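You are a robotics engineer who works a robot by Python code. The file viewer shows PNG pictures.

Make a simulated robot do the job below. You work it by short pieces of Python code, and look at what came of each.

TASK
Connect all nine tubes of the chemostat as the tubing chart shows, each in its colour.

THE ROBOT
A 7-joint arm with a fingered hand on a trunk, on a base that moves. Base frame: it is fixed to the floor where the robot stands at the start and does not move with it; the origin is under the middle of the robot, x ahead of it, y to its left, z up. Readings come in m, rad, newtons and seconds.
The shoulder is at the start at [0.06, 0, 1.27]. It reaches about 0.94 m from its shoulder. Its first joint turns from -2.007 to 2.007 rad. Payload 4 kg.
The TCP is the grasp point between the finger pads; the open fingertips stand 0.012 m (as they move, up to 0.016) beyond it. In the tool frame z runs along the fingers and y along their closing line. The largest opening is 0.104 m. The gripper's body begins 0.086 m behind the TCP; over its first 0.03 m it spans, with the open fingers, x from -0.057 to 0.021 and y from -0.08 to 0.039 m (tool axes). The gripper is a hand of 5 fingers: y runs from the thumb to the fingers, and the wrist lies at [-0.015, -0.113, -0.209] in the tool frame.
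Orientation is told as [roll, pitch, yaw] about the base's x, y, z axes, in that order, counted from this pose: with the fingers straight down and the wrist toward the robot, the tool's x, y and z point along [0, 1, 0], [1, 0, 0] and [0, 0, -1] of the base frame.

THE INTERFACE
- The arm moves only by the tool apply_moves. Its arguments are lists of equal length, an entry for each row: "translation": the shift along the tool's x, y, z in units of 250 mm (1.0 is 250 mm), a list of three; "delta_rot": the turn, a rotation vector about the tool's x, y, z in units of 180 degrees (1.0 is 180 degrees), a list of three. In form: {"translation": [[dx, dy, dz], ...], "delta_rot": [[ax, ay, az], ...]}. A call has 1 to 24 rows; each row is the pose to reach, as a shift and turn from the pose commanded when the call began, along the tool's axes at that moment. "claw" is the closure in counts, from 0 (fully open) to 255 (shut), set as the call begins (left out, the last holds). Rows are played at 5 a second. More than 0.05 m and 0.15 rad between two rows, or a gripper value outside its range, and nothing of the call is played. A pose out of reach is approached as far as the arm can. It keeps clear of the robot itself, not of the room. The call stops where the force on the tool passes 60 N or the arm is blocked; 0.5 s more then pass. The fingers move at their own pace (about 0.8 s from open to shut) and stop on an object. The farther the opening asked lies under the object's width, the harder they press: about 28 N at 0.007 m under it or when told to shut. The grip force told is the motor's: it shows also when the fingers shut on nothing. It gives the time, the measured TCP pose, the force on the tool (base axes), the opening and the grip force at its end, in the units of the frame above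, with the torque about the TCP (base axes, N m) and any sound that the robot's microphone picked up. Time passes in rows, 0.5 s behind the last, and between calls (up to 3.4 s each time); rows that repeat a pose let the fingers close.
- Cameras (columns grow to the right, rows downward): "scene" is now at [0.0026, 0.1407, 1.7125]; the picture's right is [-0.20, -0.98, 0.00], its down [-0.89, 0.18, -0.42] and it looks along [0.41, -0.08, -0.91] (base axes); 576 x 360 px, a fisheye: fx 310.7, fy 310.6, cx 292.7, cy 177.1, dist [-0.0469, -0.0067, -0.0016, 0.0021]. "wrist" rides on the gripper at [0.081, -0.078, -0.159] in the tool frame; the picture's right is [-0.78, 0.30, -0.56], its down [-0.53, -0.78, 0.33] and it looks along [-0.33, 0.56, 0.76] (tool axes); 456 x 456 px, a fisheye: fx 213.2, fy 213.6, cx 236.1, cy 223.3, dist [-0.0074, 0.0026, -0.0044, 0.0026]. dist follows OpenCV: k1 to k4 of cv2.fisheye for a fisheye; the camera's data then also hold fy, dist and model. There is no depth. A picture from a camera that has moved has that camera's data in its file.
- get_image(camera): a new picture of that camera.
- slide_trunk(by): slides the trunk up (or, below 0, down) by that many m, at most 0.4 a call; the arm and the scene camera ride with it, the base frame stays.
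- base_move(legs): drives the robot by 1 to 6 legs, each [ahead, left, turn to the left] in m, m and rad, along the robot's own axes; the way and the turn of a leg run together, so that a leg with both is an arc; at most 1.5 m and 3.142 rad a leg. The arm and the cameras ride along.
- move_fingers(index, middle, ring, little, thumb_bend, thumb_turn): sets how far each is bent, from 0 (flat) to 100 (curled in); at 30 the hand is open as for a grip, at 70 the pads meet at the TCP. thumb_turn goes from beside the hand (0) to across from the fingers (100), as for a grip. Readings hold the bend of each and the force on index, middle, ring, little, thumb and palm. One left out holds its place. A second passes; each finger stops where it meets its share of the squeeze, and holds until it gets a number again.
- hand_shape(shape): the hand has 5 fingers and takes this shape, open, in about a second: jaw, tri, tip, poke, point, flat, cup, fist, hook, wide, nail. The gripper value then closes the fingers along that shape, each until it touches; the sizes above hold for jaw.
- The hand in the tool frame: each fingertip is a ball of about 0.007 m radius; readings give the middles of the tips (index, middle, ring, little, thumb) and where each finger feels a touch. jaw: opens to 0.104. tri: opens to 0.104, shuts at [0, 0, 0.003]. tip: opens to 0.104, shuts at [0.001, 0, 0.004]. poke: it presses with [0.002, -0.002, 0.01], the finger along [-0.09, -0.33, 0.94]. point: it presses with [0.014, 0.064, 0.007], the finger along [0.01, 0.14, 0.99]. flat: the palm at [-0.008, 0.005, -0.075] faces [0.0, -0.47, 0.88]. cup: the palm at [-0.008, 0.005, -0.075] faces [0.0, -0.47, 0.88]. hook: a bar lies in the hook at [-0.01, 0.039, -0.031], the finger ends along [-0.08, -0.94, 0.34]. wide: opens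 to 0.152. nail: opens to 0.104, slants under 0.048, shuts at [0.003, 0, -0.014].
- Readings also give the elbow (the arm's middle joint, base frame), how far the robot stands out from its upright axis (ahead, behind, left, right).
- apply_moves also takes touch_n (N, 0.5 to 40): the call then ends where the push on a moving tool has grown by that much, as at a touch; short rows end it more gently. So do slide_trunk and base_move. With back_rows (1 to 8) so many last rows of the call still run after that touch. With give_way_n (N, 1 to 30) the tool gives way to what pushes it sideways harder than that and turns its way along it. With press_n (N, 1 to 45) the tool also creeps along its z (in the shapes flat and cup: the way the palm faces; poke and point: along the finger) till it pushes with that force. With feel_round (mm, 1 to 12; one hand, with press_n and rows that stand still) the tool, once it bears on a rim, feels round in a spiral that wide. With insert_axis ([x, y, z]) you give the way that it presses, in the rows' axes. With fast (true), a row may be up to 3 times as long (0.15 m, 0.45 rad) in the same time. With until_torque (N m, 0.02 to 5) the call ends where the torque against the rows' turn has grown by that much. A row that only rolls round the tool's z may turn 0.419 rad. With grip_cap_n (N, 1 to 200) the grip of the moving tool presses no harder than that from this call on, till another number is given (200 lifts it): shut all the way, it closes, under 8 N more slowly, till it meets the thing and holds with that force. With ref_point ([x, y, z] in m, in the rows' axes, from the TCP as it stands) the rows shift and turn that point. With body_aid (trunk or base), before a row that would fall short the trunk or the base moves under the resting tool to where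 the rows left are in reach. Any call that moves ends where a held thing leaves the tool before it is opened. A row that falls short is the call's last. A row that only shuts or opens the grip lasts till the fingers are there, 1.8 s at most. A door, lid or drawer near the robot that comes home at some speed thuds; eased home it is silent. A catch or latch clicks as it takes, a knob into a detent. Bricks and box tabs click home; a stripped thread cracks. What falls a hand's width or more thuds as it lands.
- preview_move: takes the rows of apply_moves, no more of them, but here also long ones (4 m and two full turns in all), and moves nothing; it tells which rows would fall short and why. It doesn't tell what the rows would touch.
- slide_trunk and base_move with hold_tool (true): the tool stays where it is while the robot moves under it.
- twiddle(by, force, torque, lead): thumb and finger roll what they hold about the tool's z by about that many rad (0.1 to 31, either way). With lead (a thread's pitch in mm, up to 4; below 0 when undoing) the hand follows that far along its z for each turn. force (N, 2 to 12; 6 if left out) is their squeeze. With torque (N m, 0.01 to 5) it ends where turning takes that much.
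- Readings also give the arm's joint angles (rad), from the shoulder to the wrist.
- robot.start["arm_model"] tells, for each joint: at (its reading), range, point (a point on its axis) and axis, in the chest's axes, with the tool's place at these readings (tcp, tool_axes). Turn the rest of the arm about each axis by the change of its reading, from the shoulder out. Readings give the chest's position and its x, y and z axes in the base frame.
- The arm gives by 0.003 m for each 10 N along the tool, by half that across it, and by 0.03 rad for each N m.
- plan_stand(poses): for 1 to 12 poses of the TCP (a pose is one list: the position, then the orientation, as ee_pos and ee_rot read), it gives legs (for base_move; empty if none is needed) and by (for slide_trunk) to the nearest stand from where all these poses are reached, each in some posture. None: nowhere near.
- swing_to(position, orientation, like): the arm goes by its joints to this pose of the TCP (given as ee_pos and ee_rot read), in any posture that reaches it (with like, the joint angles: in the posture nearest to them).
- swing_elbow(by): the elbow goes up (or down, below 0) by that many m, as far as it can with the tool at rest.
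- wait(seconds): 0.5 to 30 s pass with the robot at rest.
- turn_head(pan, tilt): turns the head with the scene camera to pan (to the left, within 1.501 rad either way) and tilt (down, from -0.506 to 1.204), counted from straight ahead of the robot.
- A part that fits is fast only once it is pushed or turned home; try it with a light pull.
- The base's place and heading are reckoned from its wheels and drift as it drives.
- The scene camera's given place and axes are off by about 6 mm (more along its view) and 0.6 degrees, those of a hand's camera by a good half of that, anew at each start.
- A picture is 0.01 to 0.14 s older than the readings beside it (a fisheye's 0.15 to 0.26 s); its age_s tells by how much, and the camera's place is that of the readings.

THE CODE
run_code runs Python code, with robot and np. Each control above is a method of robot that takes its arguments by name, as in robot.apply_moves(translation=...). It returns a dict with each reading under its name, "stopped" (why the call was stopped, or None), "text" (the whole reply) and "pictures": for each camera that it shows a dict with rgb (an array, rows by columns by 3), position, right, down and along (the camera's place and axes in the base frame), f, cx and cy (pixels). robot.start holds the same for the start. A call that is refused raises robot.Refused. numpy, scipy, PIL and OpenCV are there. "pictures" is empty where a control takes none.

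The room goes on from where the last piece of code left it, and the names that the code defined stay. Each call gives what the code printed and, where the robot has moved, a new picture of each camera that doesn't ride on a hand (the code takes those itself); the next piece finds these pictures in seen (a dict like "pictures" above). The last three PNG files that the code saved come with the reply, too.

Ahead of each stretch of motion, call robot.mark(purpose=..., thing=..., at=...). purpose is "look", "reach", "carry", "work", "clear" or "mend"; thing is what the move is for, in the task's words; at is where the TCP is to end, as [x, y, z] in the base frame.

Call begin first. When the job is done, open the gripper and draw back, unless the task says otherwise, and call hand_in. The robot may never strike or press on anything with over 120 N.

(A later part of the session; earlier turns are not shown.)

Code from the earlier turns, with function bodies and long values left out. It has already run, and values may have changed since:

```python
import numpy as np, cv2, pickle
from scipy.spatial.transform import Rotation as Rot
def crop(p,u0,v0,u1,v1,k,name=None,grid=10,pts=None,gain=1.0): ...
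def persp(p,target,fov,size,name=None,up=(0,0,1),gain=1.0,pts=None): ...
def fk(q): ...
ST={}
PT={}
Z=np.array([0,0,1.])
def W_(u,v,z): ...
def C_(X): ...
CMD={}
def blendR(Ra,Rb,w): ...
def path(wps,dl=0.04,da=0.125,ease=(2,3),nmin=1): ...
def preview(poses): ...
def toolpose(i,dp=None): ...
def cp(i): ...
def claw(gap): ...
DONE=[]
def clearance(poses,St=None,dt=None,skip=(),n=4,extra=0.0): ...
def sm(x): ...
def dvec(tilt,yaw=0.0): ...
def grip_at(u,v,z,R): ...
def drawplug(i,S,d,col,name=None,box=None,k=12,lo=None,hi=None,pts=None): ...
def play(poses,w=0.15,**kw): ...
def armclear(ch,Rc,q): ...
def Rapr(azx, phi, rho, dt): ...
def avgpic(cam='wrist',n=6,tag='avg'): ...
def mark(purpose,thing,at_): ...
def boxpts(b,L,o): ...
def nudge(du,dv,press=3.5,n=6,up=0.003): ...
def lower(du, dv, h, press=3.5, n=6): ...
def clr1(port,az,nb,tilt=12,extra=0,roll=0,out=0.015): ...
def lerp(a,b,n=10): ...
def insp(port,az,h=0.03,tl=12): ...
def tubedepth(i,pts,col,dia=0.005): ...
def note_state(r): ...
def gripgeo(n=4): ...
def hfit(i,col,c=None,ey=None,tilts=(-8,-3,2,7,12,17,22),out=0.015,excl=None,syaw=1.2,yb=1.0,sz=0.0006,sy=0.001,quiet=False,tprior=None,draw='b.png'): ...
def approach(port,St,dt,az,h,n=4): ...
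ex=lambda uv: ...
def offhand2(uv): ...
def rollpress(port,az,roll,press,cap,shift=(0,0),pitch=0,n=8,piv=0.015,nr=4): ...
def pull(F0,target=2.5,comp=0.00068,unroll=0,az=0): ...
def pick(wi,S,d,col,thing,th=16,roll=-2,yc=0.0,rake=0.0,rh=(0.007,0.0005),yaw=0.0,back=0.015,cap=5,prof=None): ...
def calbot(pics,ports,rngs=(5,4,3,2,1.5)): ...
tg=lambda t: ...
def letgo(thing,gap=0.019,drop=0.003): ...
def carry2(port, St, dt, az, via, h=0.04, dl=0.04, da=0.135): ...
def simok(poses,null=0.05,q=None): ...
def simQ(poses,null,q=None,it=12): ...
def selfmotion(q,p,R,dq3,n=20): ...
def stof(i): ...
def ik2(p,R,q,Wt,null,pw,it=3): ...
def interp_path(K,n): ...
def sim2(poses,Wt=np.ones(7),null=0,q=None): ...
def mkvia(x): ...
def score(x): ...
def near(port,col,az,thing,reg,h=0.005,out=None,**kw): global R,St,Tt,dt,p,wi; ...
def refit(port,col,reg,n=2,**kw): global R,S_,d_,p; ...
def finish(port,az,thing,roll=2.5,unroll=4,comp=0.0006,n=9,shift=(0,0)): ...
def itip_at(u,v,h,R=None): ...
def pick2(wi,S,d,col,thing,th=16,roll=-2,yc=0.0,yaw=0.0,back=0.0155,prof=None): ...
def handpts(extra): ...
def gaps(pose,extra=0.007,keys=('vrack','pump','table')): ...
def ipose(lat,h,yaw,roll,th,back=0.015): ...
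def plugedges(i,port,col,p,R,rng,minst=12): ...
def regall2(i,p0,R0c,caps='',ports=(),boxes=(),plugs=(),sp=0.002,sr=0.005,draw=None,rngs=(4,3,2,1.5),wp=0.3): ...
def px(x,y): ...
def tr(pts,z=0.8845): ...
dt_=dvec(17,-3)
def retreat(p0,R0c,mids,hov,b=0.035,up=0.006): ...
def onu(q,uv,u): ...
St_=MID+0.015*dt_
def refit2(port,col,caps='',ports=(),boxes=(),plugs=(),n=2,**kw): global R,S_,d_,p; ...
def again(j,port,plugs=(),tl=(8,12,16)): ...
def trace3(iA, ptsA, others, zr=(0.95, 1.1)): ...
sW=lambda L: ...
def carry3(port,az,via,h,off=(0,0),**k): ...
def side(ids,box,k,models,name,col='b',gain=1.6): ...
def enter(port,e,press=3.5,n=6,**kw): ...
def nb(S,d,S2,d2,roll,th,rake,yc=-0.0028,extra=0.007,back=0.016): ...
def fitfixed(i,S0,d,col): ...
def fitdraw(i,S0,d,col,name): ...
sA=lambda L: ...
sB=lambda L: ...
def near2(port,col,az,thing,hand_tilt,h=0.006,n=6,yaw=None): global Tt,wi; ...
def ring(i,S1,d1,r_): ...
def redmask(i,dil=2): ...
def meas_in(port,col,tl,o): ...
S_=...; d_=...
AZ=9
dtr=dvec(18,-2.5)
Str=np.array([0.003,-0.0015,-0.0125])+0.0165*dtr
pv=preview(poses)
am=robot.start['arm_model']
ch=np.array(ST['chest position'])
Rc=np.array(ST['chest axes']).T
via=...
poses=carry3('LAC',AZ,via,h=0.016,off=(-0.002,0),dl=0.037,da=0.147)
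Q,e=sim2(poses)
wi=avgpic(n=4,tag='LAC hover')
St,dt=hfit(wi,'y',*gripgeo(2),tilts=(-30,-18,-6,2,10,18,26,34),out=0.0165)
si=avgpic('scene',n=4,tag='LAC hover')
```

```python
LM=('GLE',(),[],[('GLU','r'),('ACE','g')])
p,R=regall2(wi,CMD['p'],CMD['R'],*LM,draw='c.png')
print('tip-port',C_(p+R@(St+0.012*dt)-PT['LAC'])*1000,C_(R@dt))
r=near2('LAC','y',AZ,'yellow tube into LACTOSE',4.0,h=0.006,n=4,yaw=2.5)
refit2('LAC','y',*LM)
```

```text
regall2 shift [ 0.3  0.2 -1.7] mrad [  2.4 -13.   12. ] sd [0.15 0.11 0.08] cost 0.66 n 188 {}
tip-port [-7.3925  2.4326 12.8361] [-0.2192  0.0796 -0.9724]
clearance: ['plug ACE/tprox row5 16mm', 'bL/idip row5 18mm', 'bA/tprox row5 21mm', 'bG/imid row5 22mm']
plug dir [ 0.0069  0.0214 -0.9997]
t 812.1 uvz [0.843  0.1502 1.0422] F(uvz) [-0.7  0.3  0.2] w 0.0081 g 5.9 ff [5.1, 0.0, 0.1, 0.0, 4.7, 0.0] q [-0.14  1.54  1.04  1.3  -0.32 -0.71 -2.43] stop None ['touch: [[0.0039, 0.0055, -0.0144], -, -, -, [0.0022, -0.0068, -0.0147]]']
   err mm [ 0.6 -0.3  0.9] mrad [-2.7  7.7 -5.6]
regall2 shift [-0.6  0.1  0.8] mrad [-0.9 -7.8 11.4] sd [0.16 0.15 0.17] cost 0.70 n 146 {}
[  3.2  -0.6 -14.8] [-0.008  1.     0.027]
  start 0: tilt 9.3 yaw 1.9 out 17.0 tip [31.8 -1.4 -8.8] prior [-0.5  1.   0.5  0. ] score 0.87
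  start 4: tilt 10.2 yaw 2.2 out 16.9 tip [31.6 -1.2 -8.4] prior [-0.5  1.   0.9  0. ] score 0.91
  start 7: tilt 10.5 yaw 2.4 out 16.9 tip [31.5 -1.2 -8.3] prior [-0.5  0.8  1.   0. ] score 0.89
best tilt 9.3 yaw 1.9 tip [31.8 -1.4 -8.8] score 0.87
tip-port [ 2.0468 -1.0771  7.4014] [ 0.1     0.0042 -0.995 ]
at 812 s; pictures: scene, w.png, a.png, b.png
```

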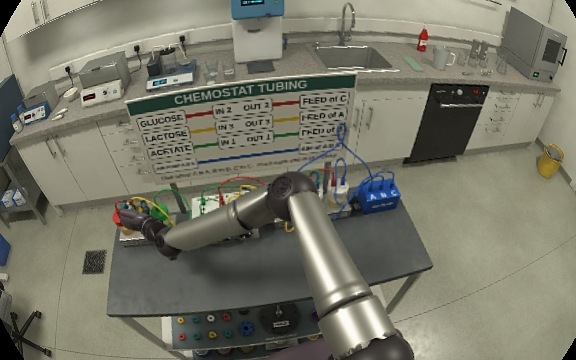

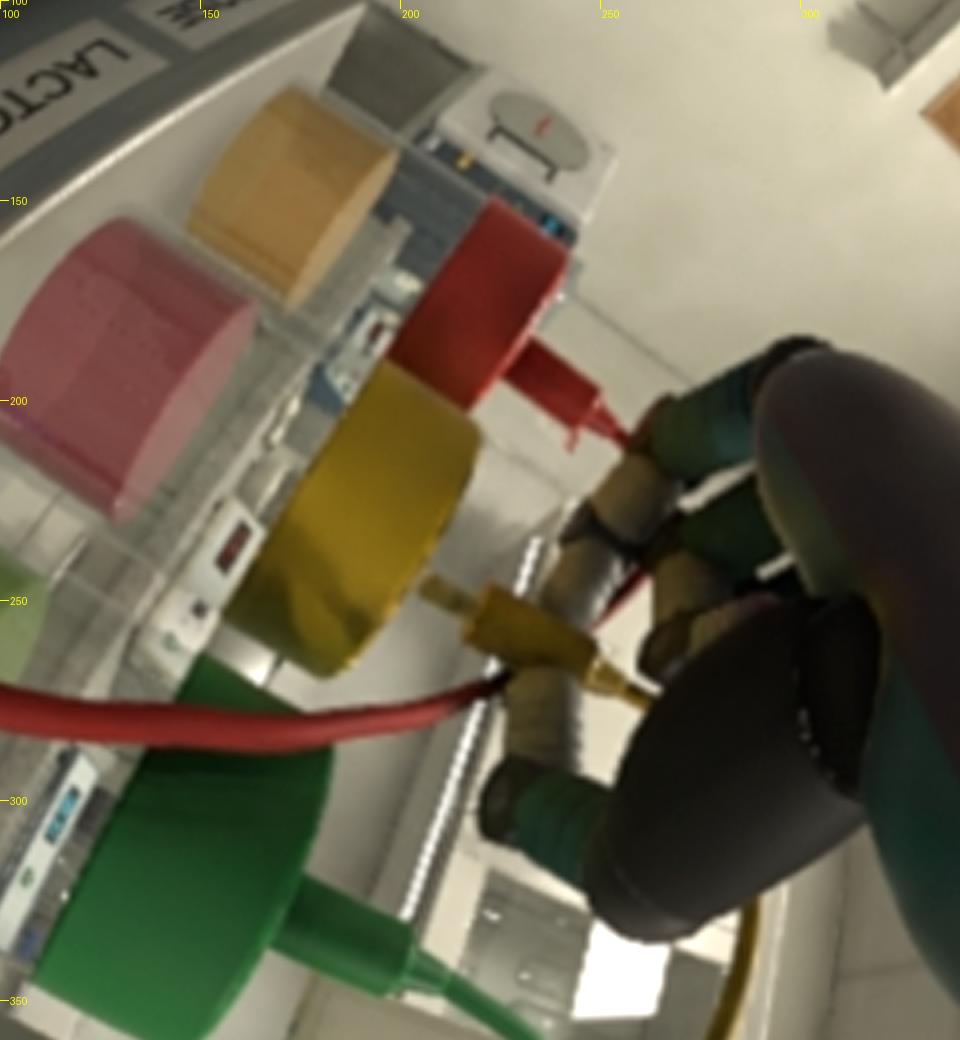

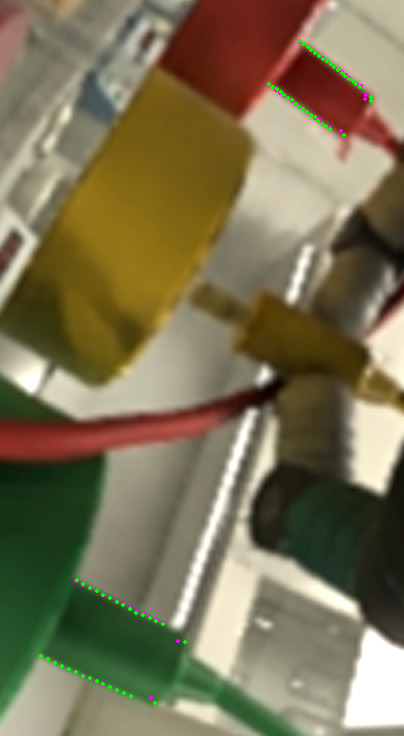

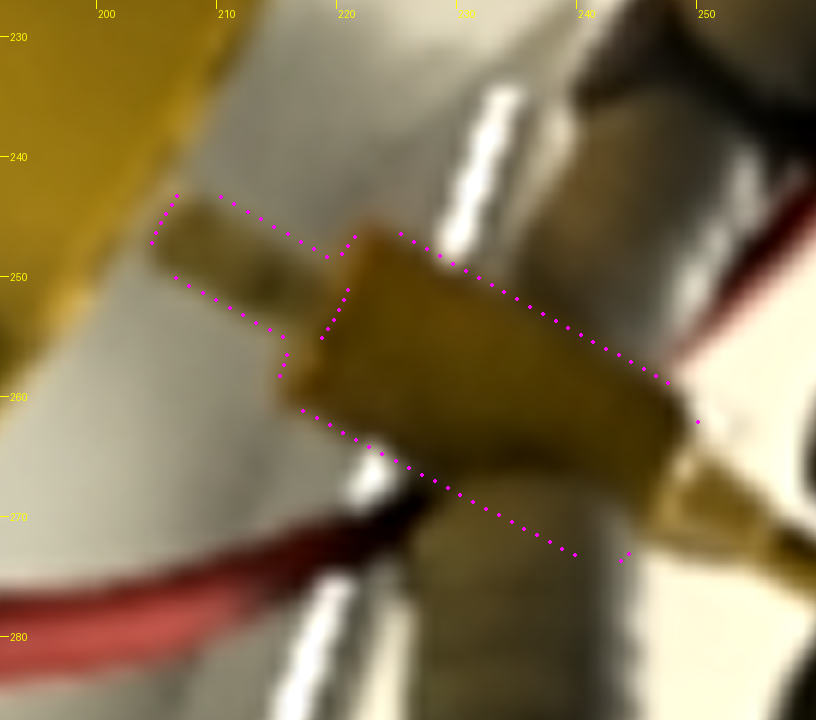

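```python
St,dt=S_,d_; Tt=St+0.012*dt; cpin=St-0.017*dt; e=C_(p+R@Tt-PT['LAC']); print(e*1000)
dep=enter('LAC',e,press=3.2,n=5)
wi=avgpic(n=3,tag='LAC set'); crop(cp(wi),100,100,340,360,4,'w.png',grid=50,gain=1.1)
p,R=regall2(wi,*toolpose(wi)[:2],*LM); c_,e_=gripgeo(1)
print('grip',np.round(C_(p+R@cpin-PT['LAC'])*1000,1),'tip if unmoved',np.round(C_(p+R@Tt-PT['LAC'])*1000,1))
side([wi-1,wi],(200,234,260,284),14,[(St,dt)],'b.png',col='y',gain=1.4)
```

```text
[ 2.0468 -1.0771  7.4014]
t 813.9 uvz [0.8398 0.1525 1.0324] F(uvz) [-1.   0.1  3.5] w 0.0075 g 13.1 ff [12.0, 0.0, 0.1, 0.0, 11.6, 0.1] q [-0.16  1.56  1.03  1.29 -0.34 -0.72 -2.42] stop None ['mean force: [-1.26, 0.24, 3.81]', 'touch: [[0.0047, 0.0058, -0.0139], -, -, -, [0.0022, -0.007, -0.0153]]']
depth by readings 2.4 mm [0.0029, 0.0099, -0.0139] [0.0024, -0.0114, -0.0161] None
regall2 shift [ 0.6 -0.3 -0.4] mrad [-1.6 -7.3 14.7] sd [0.15 0.15 0.16] cost 0.82 n 133 {}
grip [-2.7  0.2 25.7] tip if unmoved [-0.   0.4 -3.2]
at 814 s; pictures: scene, w.png, b.png
```

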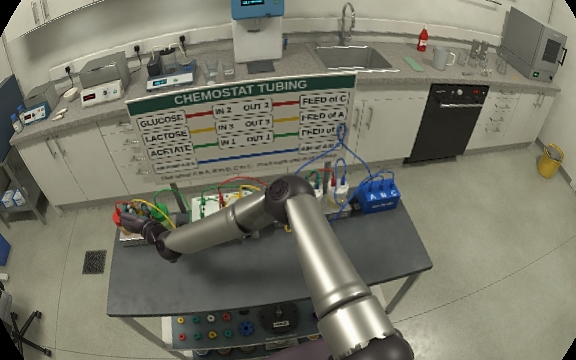

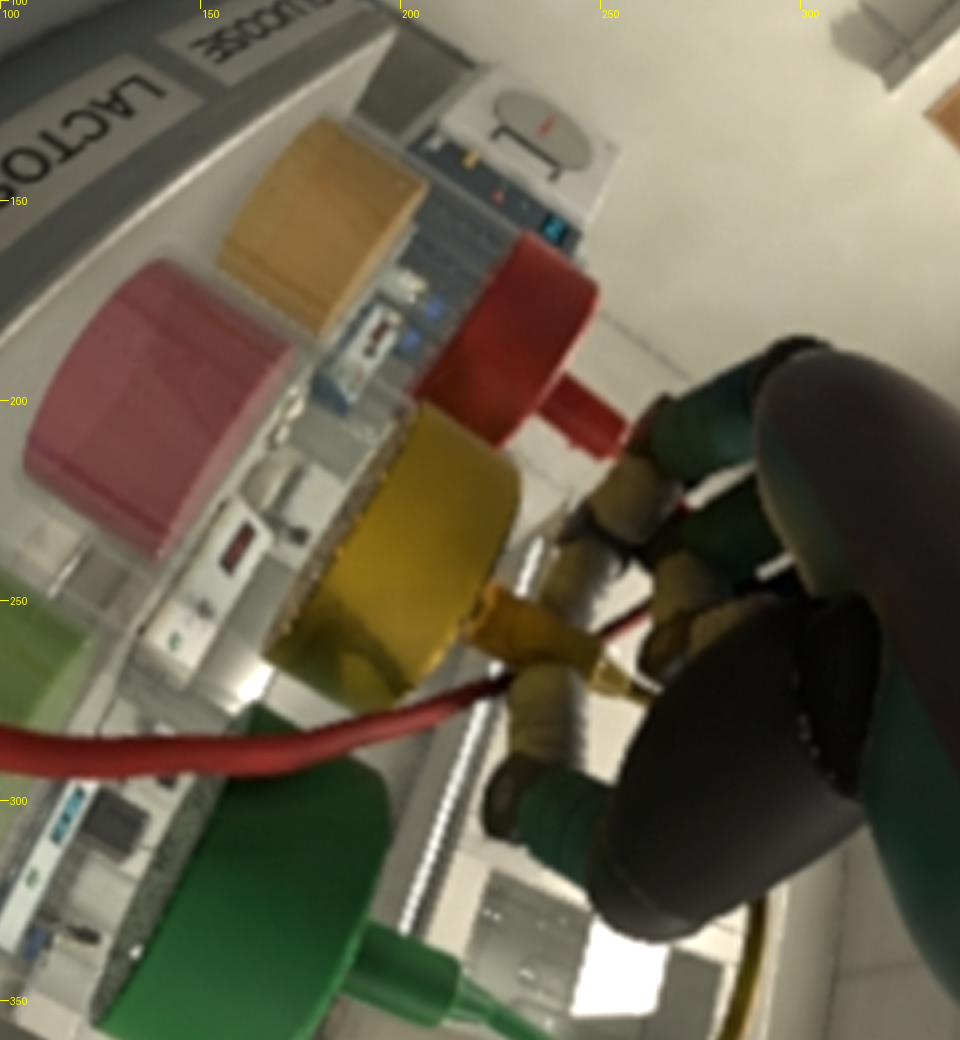

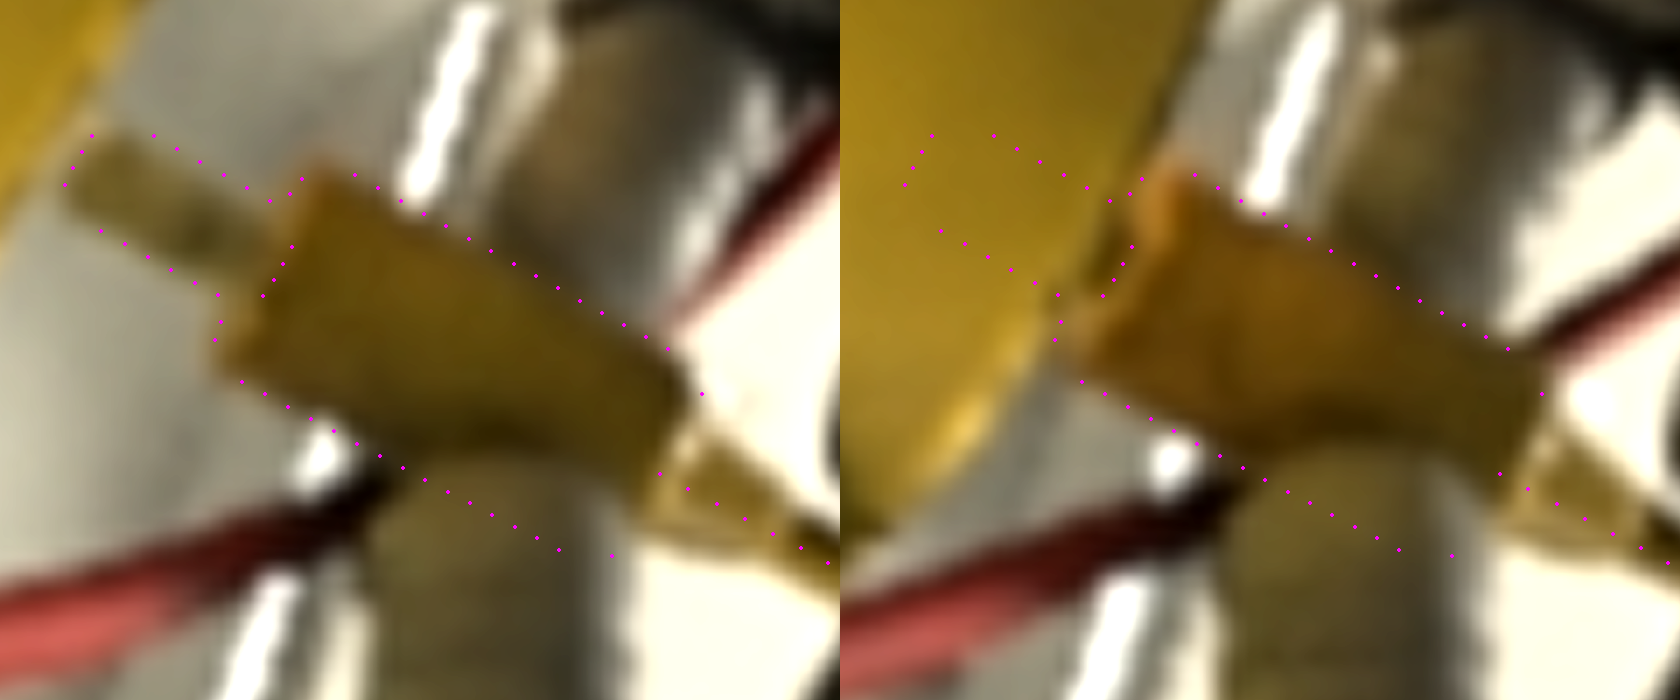

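```python
mark('work','yellow tube into LACTOSE',insp('LAC',AZ,-0.012)[0])
r=finish('LAC',AZ,'yellow tube in LACTOSE',roll=3,n=9,unroll=3,comp=0.00064,shift=(0.002,0.0))
wi=avgpic(n=3,tag='LAC home'); crop(cp(wi),100,100,340,360,4,'w.png',grid=50,gain=1.1)
p,R=regall2(wi,*toolpose(wi)[:2],'GLE',(),[],[('ACE','g')]); c_,e_=gripgeo(1)
print('grip',np.round(C_(p+R@c_-PT['LAC'])*1000,1),np.round(c_*1000,1),np.round(e_,3),len(DONE),DONE)
```

```text
t 816.1 uvz [0.8427 0.1523 1.0208] F(uvz) [-1.4 -0.9 18. ] w 0.0072 g 24.2 ff [20.4, 0.0, 0.1, 0.0, 22.1, 0.0] q [-0.16  1.61  1.04  1.25 -0.44 -0.74 -2.34] stop None ['mean force: [-1.44, -0.07, 14.52]', 'touch: [[0.0026, 0.0057, -0.0136], -, -, -, [0.0003, -0.0062, -0.0159]]', 'heard: snap']
sank 11.7 [0.0036, 0.0104, -0.0131] [0.0008, -0.011, -0.0158] M about grip uvz [0.092 0.002 0.033] heard snap
t 818.1 uvz [0.8412 0.1518 1.0239] F(uvz) [-0.6  0.2 -3. ] w 0.0072 g 6.1 ff [5.6, 0.0, 0.0, 0.1, 5.9, 0.0] q [-0.16  1.57  1.01  1.27 -0.36 -0.72 -2.39] stop None ['mean force: [-0.92, 0.27, -0.97]', 'touch: [[0.0036, 0.006, -0.0144], -, -, -, [0.0023, -0.0066, -0.0145]]']
   err mm [ -0.8   0.6 -10.4] mrad [-1.1  5.1 -5.5]
rose 3.1 None mean F [-0.92, 0.27, -0.97] [0.0032, 0.0106, -0.0123]
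regall2 shift [ 1.4 -0.3  1.2] mrad [ 0.1 -1.3 10.9] sd [0.18 0.16 0.19] cost 0.69 n 96 {}
grip [-1.3  2.4 19.2] [  2.9  -0.3 -14.4] [0.017 0.992 0.126] 18 ['OUT2', 'FC', 'AC', 'PC', 'IN2', 'GLU', 'AB', 'PB', 'FB', 'OUT1', 'PA', 'AA', 'FA', 'OUT3', 'IN1', 'ACE', 'IN3', 'LAC']
at 818 s; pictures: scene, w.png
```

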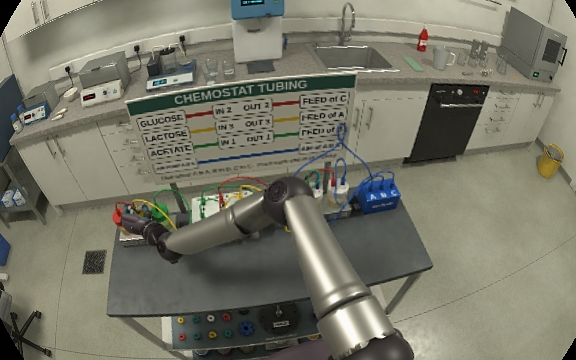

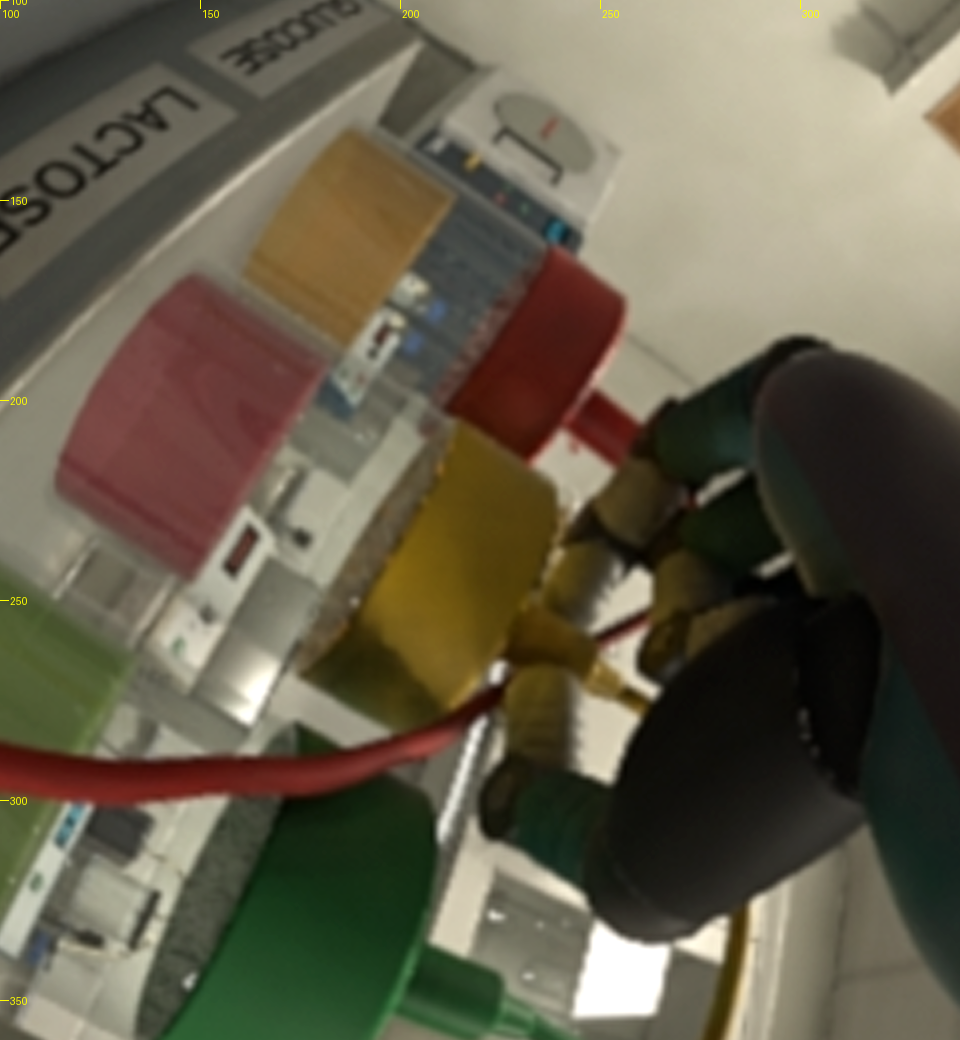

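```python
r=note_state(robot.wait(seconds=0.5)); print(r['contact_force'],r.get('mean force'),r['text'][-400:])
wi=avgpic(n=5,tag='LAC check'); p,R=regall2(wi,*toolpose(wi)[:2],'GLE',(),[],[('ACE','g')])
dv=(-Z)@R; Ss=(PT['LAC']-p)@R
side([wi],(210,234,274,290),14,[(Ss,dv)],'a.png',col='y',gain=1.4)
drawplug(wi,(PT['ACE']-p)@R,dv,'g','b.png',k=10)
```

```text
[-0.8, -1.1, -2.0] [-0.78, -0.52, -2.53] 5]]
joint angles: [-0.162, 1.567, 1.012, 1.274, -0.363, -0.724, -2.391]
elbow: [0.6682, -0.0445, 1.2393]
trunk travel left (down, up): [-0.817, 0.173]
robot x, y, heading: [0.3134, -0.2488, 0.39]
stands out: [0.651, 0.276, 0.543, 0.276]
chest position: [0.315, -0.2456, 1.2384]
chest axes: [[0.9252, 0.3795, -0.0021], [-0.3795, 0.9252, -0.0018], [0.0013, 0.0025, 1.0]]
head pan, tilt: [-0.199, 0.799]
regall2 shift [ 1.1 -0.3  1.2] mrad [ 0.3 -1.5 10.5] sd [0.18 0.16 0.18] cost 0.69 n 97 {}
at 819 s; pictures: scene, a.png, b.png
```

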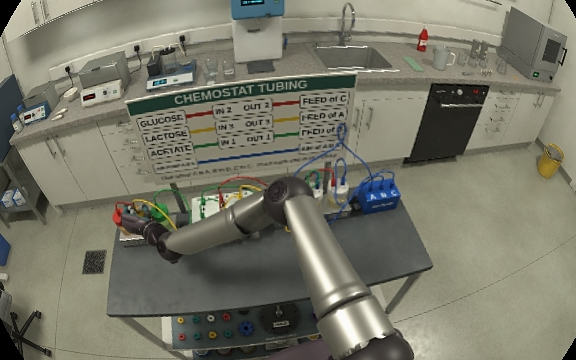

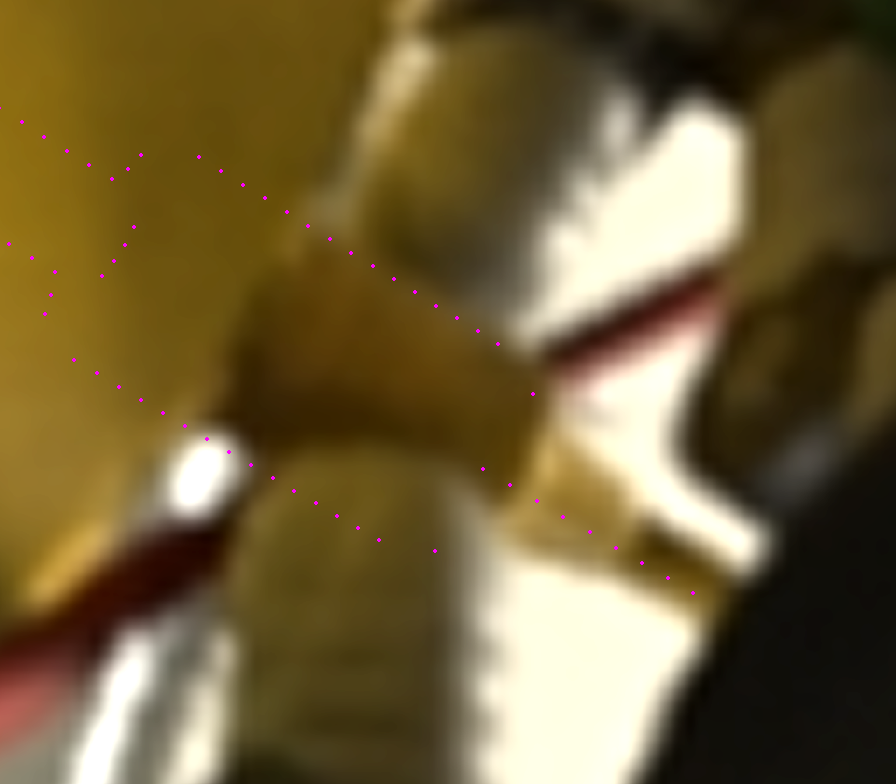

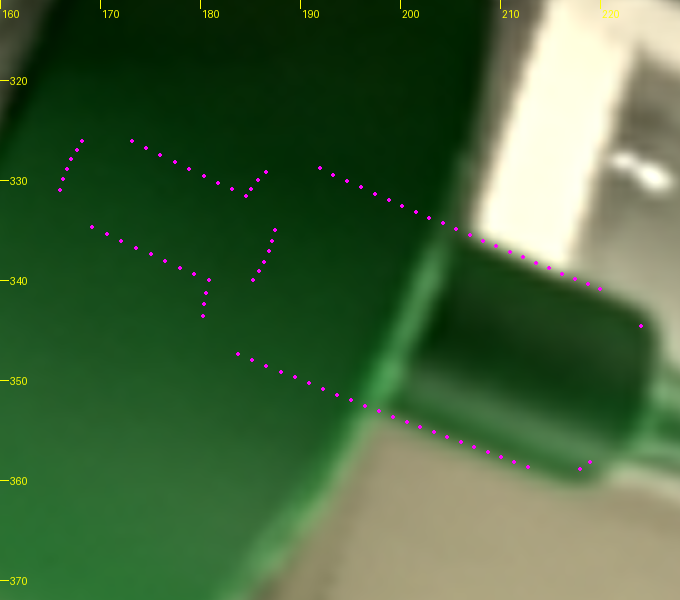

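```python
o=fk(np.array(ST['joint angles'])); print([np.shape(x) for x in o])
ch=np.array(ST['chest position']); Rc=np.array(ST['chest axes']).T
sq=cp(si); names=['GLU','LAC','ACE','IN1','OUT1','IN2','OUT2','IN3','OUT3','FA','AA','FB','AB','FC','AC','PA','PB','PC']
am_=robot.start['arm_model']
def links(q):
    T=np.eye(3); t=np.zeros(3); pts=[]
    for k in range(7):
        P_=T@np.array(am_['point'][k])+t; ax=T@np.array(am_['axis'][k]); pts.append(P_)
        Rk=Rot.from_rotvec(ax/np.linalg.norm(ax)*(q[k]-am_['at'][k])).as_matrix(); T=Rk@T; t=Rk@(t-P_)+P_
    pts.append(T@np.array(am_['tcp'])+t); return np.array(pts)@Rc.T+ch
def hidden(q):
    L=links(q); seg=[(L[1],L[3],0.06),(L[3],L[5],0.052),(L[5],L[7],0.055)]; o=np.array(sq['position']); out=[]
    for k in names:
        X=PT[k]+0.012*Z; ray_=o+np.linspace(0,1,120)[:,None]*(X-o); m=9
        for a,b,r_ in seg:
            s=np.clip((ray_-a)@(b-a)/((b-a)@(b-a)),0,1); m=min(m,np.min(np.linalg.norm(ray_-a-s[:,None]*(b-a),axis=1))-r_)
        if m<0.008: out.append(k)
    return out,np.round(C_(L[3]),3)
print(hidden(np.array(ST['joint angles'])))
p0=CMD['p']-0.001*Z; R0c=CMD['R'].copy()
for end in [(0.60,0.15,1.08,170,60,0),(0.55,0.15,1.08,150,45,0),(0.58,0.20,1.06,130,40,0),(0.52,0.2,1.08,120,40,0),(0.58,0.08,1.06,120,45,0),(0.60,0.10,1.05,100,30,0),(0.55,0.25,1.05,100,30,0)]:
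    e_=grip_at(*end[:3],Rapr(*end[3:],dt_))
    ps=path([(p0-0.04*R0c[:,2]*[1,1,0]+0.012*Z,R0c),(0.5*(p0+e_[0])+0.01*Z,blendR(R0c,e_[1],0.3)),e_],dl=0.043,da=0.138); Q,e=sim2(ps); print(end,len(ps),np.round(Q[-1],2),hidden(Q[-1]))
```

```text
[(3,), (3, 3), (7, 3), (7, 3)]
(['GLU', 'LAC', 'ACE', 'IN1', 'IN2', 'OUT2', 'IN3', 'OUT3', 'FA', 'AA', 'FB', 'AB'], array([ 0.603, -0.287,  1.239]))
(0.6, 0.15, 1.08, 170, 60, 0) 10 [-0.25  1.4   1.4   1.72  0.71 -1.26 -2.51] (['IN1', 'OUT1', 'IN2', 'OUT2', 'IN3', 'OUT3', 'FA', 'AA', 'FB'], array([ 0.591, -0.256,  1.298]))
(0.55, 0.15, 1.08, 150, 45, 0) 13 [-0.36  1.55  1.61  1.66  0.79 -1.61 -2.29] (['IN1', 'IN2', 'OUT2', 'IN3', 'OUT3', 'FA'], array([ 0.583, -0.219,  1.246]))
(0.58, 0.2, 1.06, 130, 40, 0) 15 [-0.57  1.65  1.7   1.28  0.69 -1.71 -2.16] (['IN1', 'IN2', 'IN3'], array([ 0.55 , -0.157,  1.21 ]))
(0.52, 0.2, 1.08, 120, 40, 0) 16 [-0.71  1.68  1.81  1.26  0.62 -1.97 -2.03] ([], array([ 0.519, -0.119,  1.199]))
(0.58, 0.08, 1.06, 120, 45, 0) 16 [-0.36  1.73  1.72  1.63  0.62 -2.01 -2.05] (['IN2', 'IN3'], array([ 0.58 , -0.223,  1.182]))
(0.6, 0.1, 1.05, 100, 30, 0) 18 [-0.39  1.83  1.87  1.5   0.57 -2.01 -1.78] ([], array([ 0.569, -0.214,  1.149]))
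(0.55, 0.25, 1.05, 100, 30, 0) 19 [-0.87  1.72  1.92  0.86  0.53 -1.88 -1.81] ([], array([ 0.477, -0.081,  1.186]))
at 819 s; pictures: none, as the robot has not moved
```

```python
e_=grip_at(0.55,0.21,1.06,Rapr(118,32,0,dt_))
ps=path([(p0-0.035*R0c[:,2]*[1,1,0]+0.010*Z,R0c),grip_at(0.73,0.15,1.06,Rapr(178,84,0,dt_)),grip_at(0.635,0.18,1.07,Rapr(150,55,0,dt_)),e_],dl=0.04,da=0.13)
Q,e=sim2(ps); print(len(ps),np.round(Q[-1],2),hidden(Q[-1])); clearance(ps,n=5,extra=0.007); print([np.round(C_(a),3).tolist() for a,b in ps[:6]])
pv=preview(ps)
assert 'every row is in reach' in pv['text']
mark('clear','yellow plug in LACTOSE',e_[0]); pc=CMD['p'].copy()
r=play([(pc-0.0007*Z,R0c),(pc-0.001*Z,R0c)]+ps[:4],claw=claw(0.018),w=0)
r=play(ps[4:],claw=0,w=0.7)
wi=avgpic(n=6,tag='final'); crop(cp(wi),0,0,456,456,2,'w.png',grid=0,gain=1.1)
si=avgpic('scene',n=8,tag='final'); crop(cp(si),100,150,270,260,7,'a.png',grid=0,gain=1.15); crop(cp(si),250,115,420,240,7,'b.png',grid=0,gain=1.15)
```

```text
18 [-0.62  1.55  1.59  1.25  0.88 -1.72 -1.84] (['IN1', 'OUT1', 'IN2', 'OUT2', 'IN3'], array([ 0.54 , -0.142,  1.244]))
clearance: ['plug LAC/ttip row0 10mm', 'bL/itip row0 15mm', 'plug ACE/tprox row0 15mm', 'bA/tprox row0 18mm', 'bG/idip row0 20mm']
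[[0.829, 0.15, 1.027], [0.805, 0.147, 1.034], [0.778, 0.147, 1.046], [0.764, 0.149, 1.053], [0.751, 0.15, 1.057], [0.733, 0.153, 1.058]]
18 rows; every row is in reach
fingertips at the last pose, as now bent (base frame): [[0.447, 0.412, 1.06], [0.439, 0.403, 1.107], [0.448, 0.392, 1.118], [0.453, 0.383, 1.126], [0.432, 0.396, 1.062]]
t 821.0 uvz [0.7645 0.1493 1.0518] F(uvz) [-0.1 -1.   0.2] w 0.0186 g 0.0 ff [0.0, 0.0, 0.0, 0.0, 0.0, 0.0] q [-0.17  1.44  1.09  1.54  0.06 -0.93 -2.53] stop None []
   err mm [ 0.6  0.5 -0.8] mrad [-4.5 -0.   1.6]
t 824.1 uvz [0.5561 0.2037 1.0489] F(uvz) [-0.5  0.7  0.2] w 0.0948 g 0.1 ff [0.0, 0.0, 0.0, 0.1, 0.1, 0.1] q [-0.62  1.53  1.57  1.24  0.92 -1.71 -1.84] stop None []
   err mm [ 1.4 -0.7  2. ] mrad [-4.4 -4.3 -2.3]
at 832 s; pictures: scene, w.png, a.png, b.png
```

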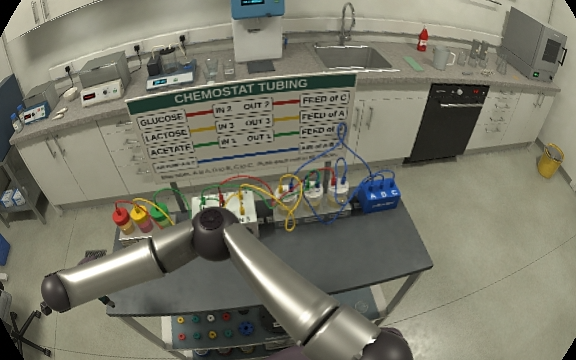

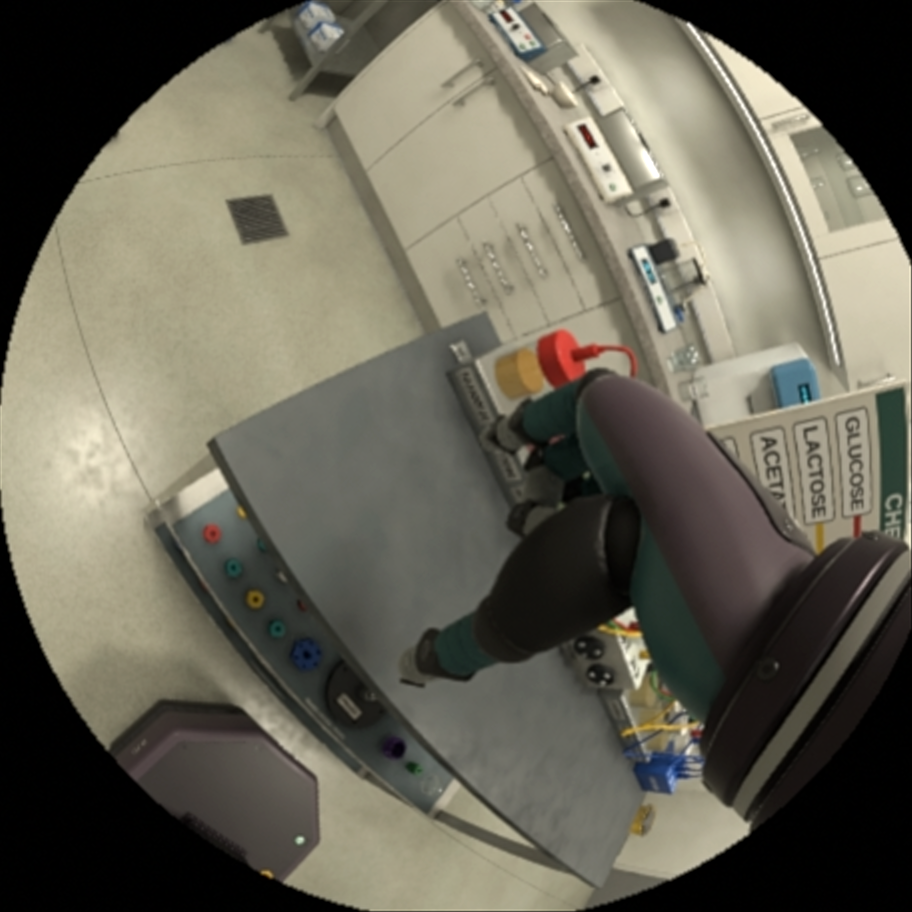

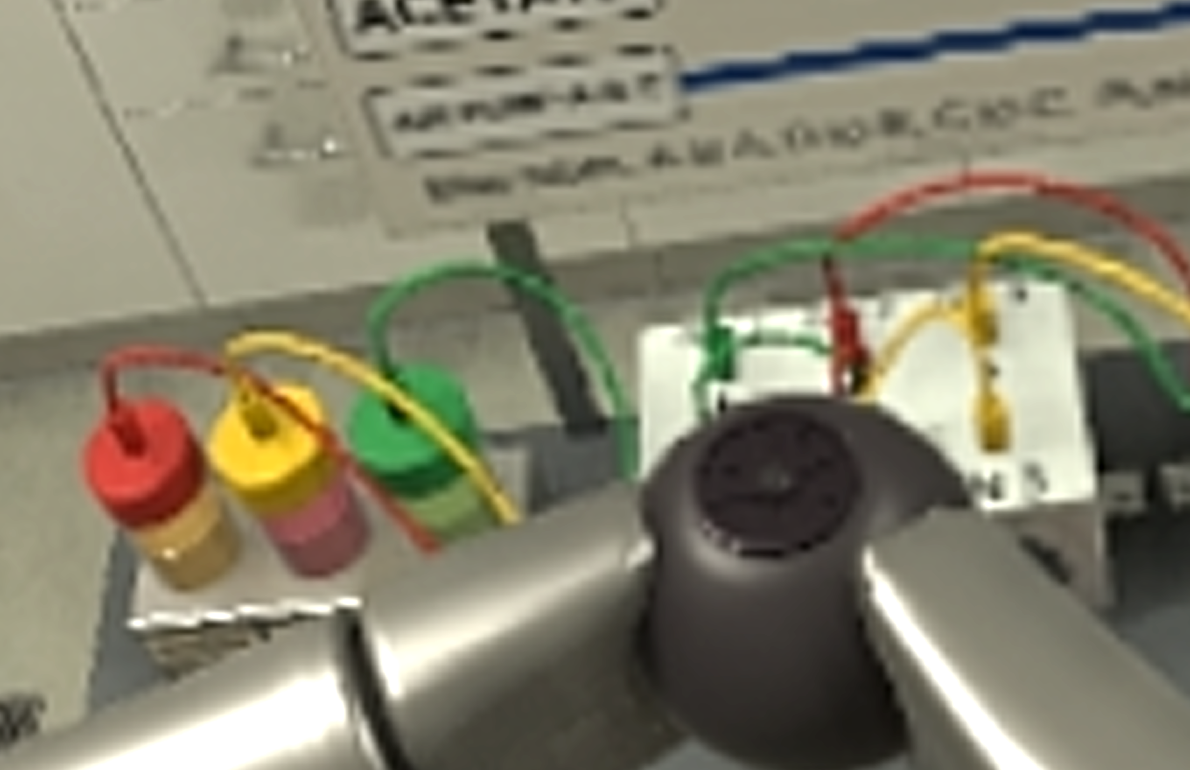

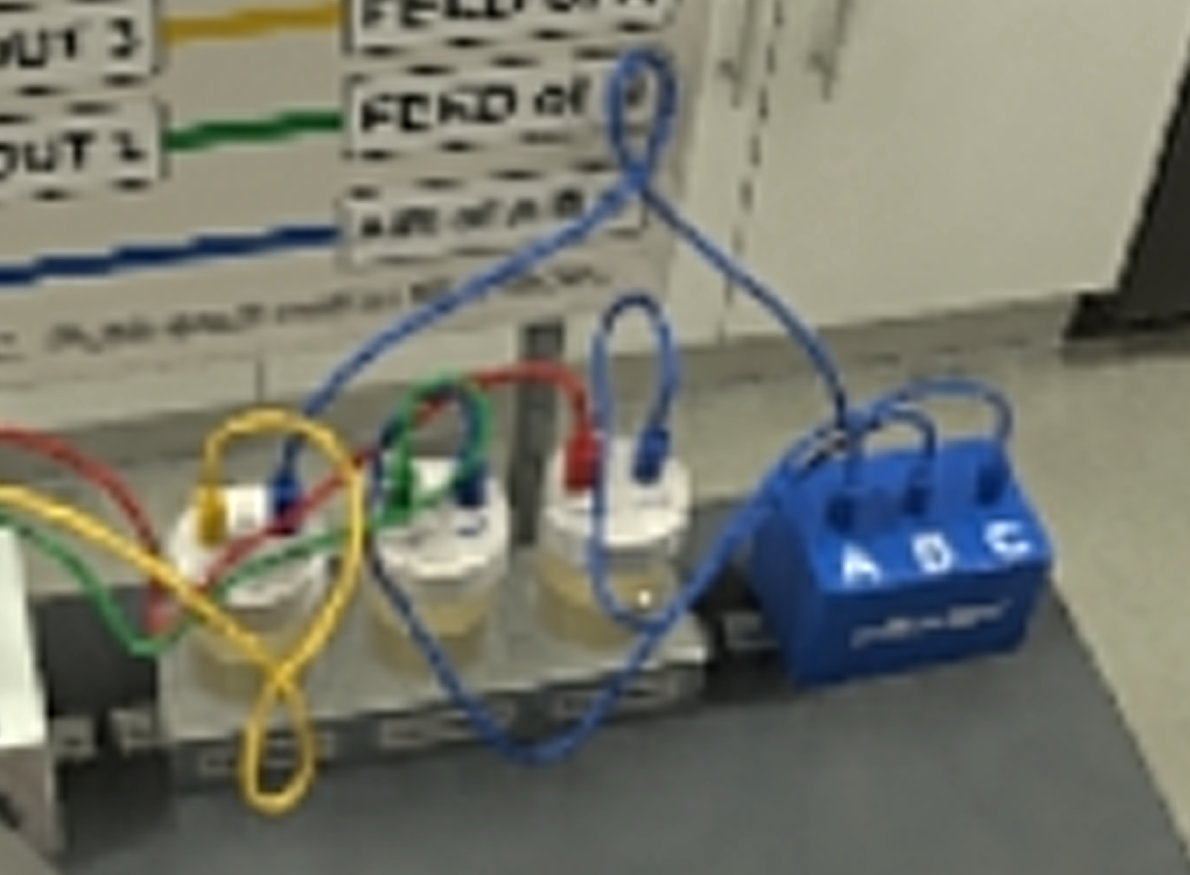

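```python
from PIL import Image
ims=[crop(cp(j),185,175,260,235,7,grid=0,gain=1.15) for j in (338,si)]
I=Image.new('RGB',(ims[0].width*2,ims[0].height)); I.paste(ims[0],(0,0)); I.paste(ims[1],(ims[0].width,0)); I.save('a.png')
crop(cp(si),120,65,370,190,5,'b.png',grid=0,gain=1.15)
persp(cp(343),W_(0.81,-0.10,0.985),34,900,'c.png',gain=1.15)
print(ST.get('opening'),ST.get('contact_force'),ST.get('finger forces'))
```

```text
None [-0.7, 0.5, 0.2] [0.0, 0.0, 0.0, 0.1, 0.1, 0.1]
at 832 s; pictures: a.png, b.png, c.png
```

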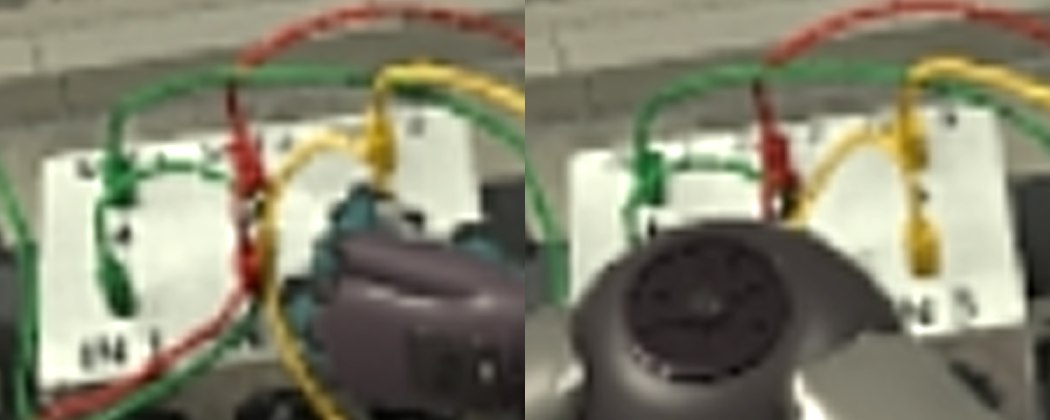

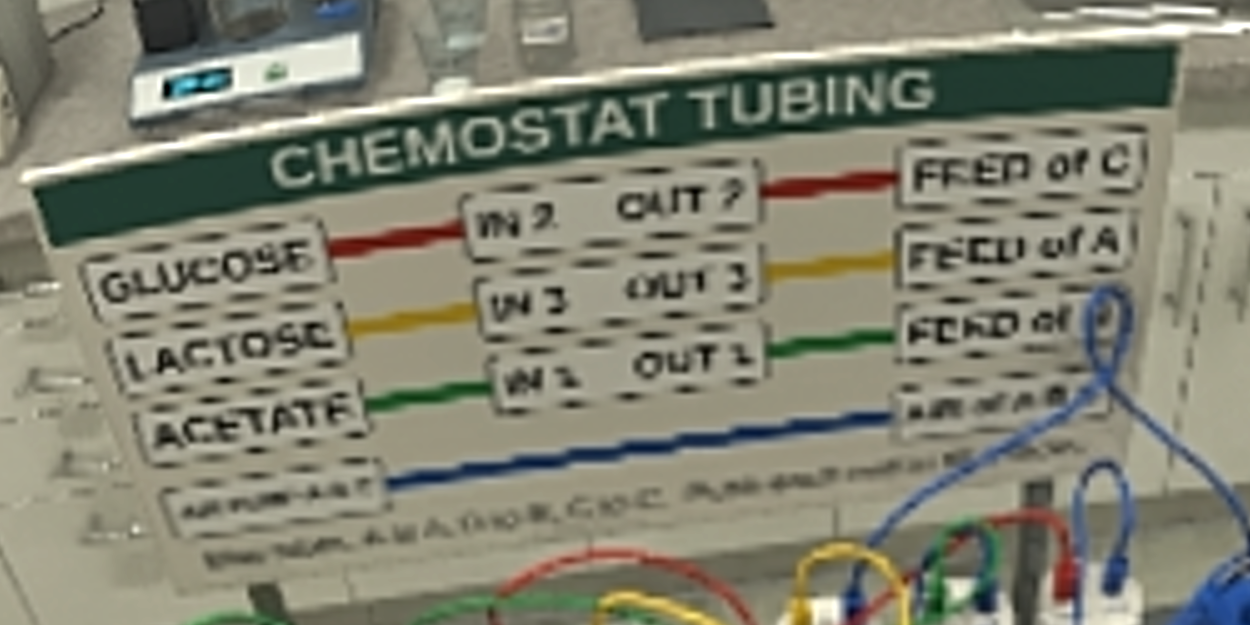

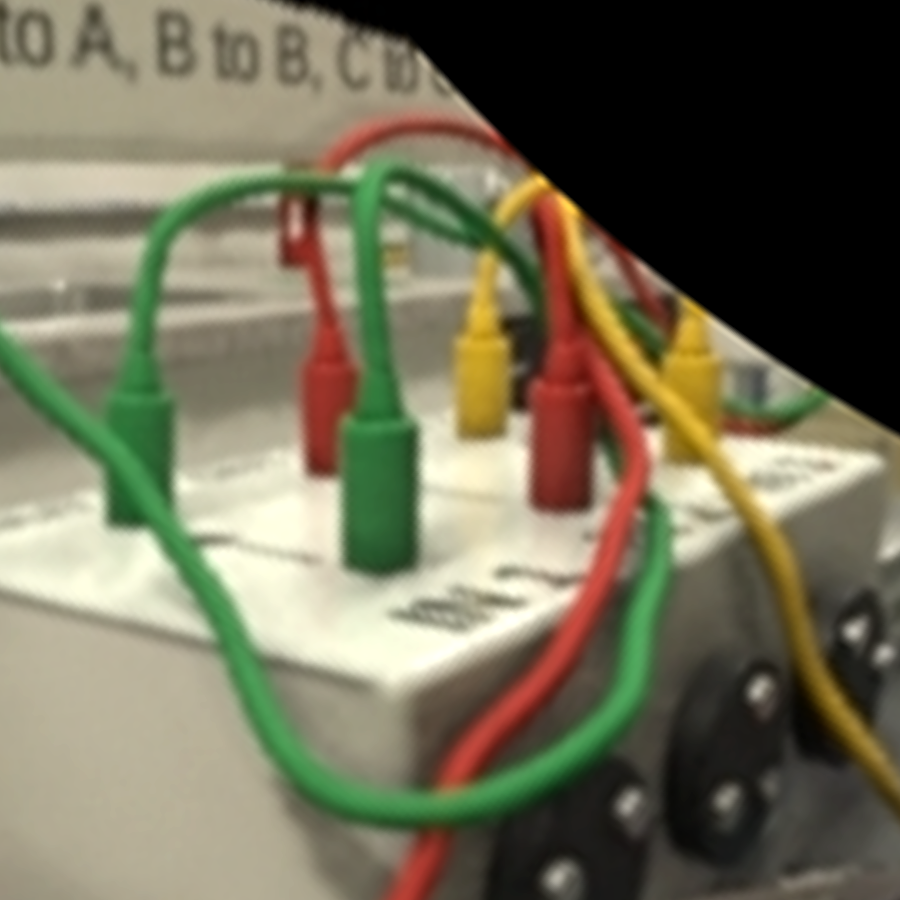

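Request:
hand_in()

```text
Handed in.
```

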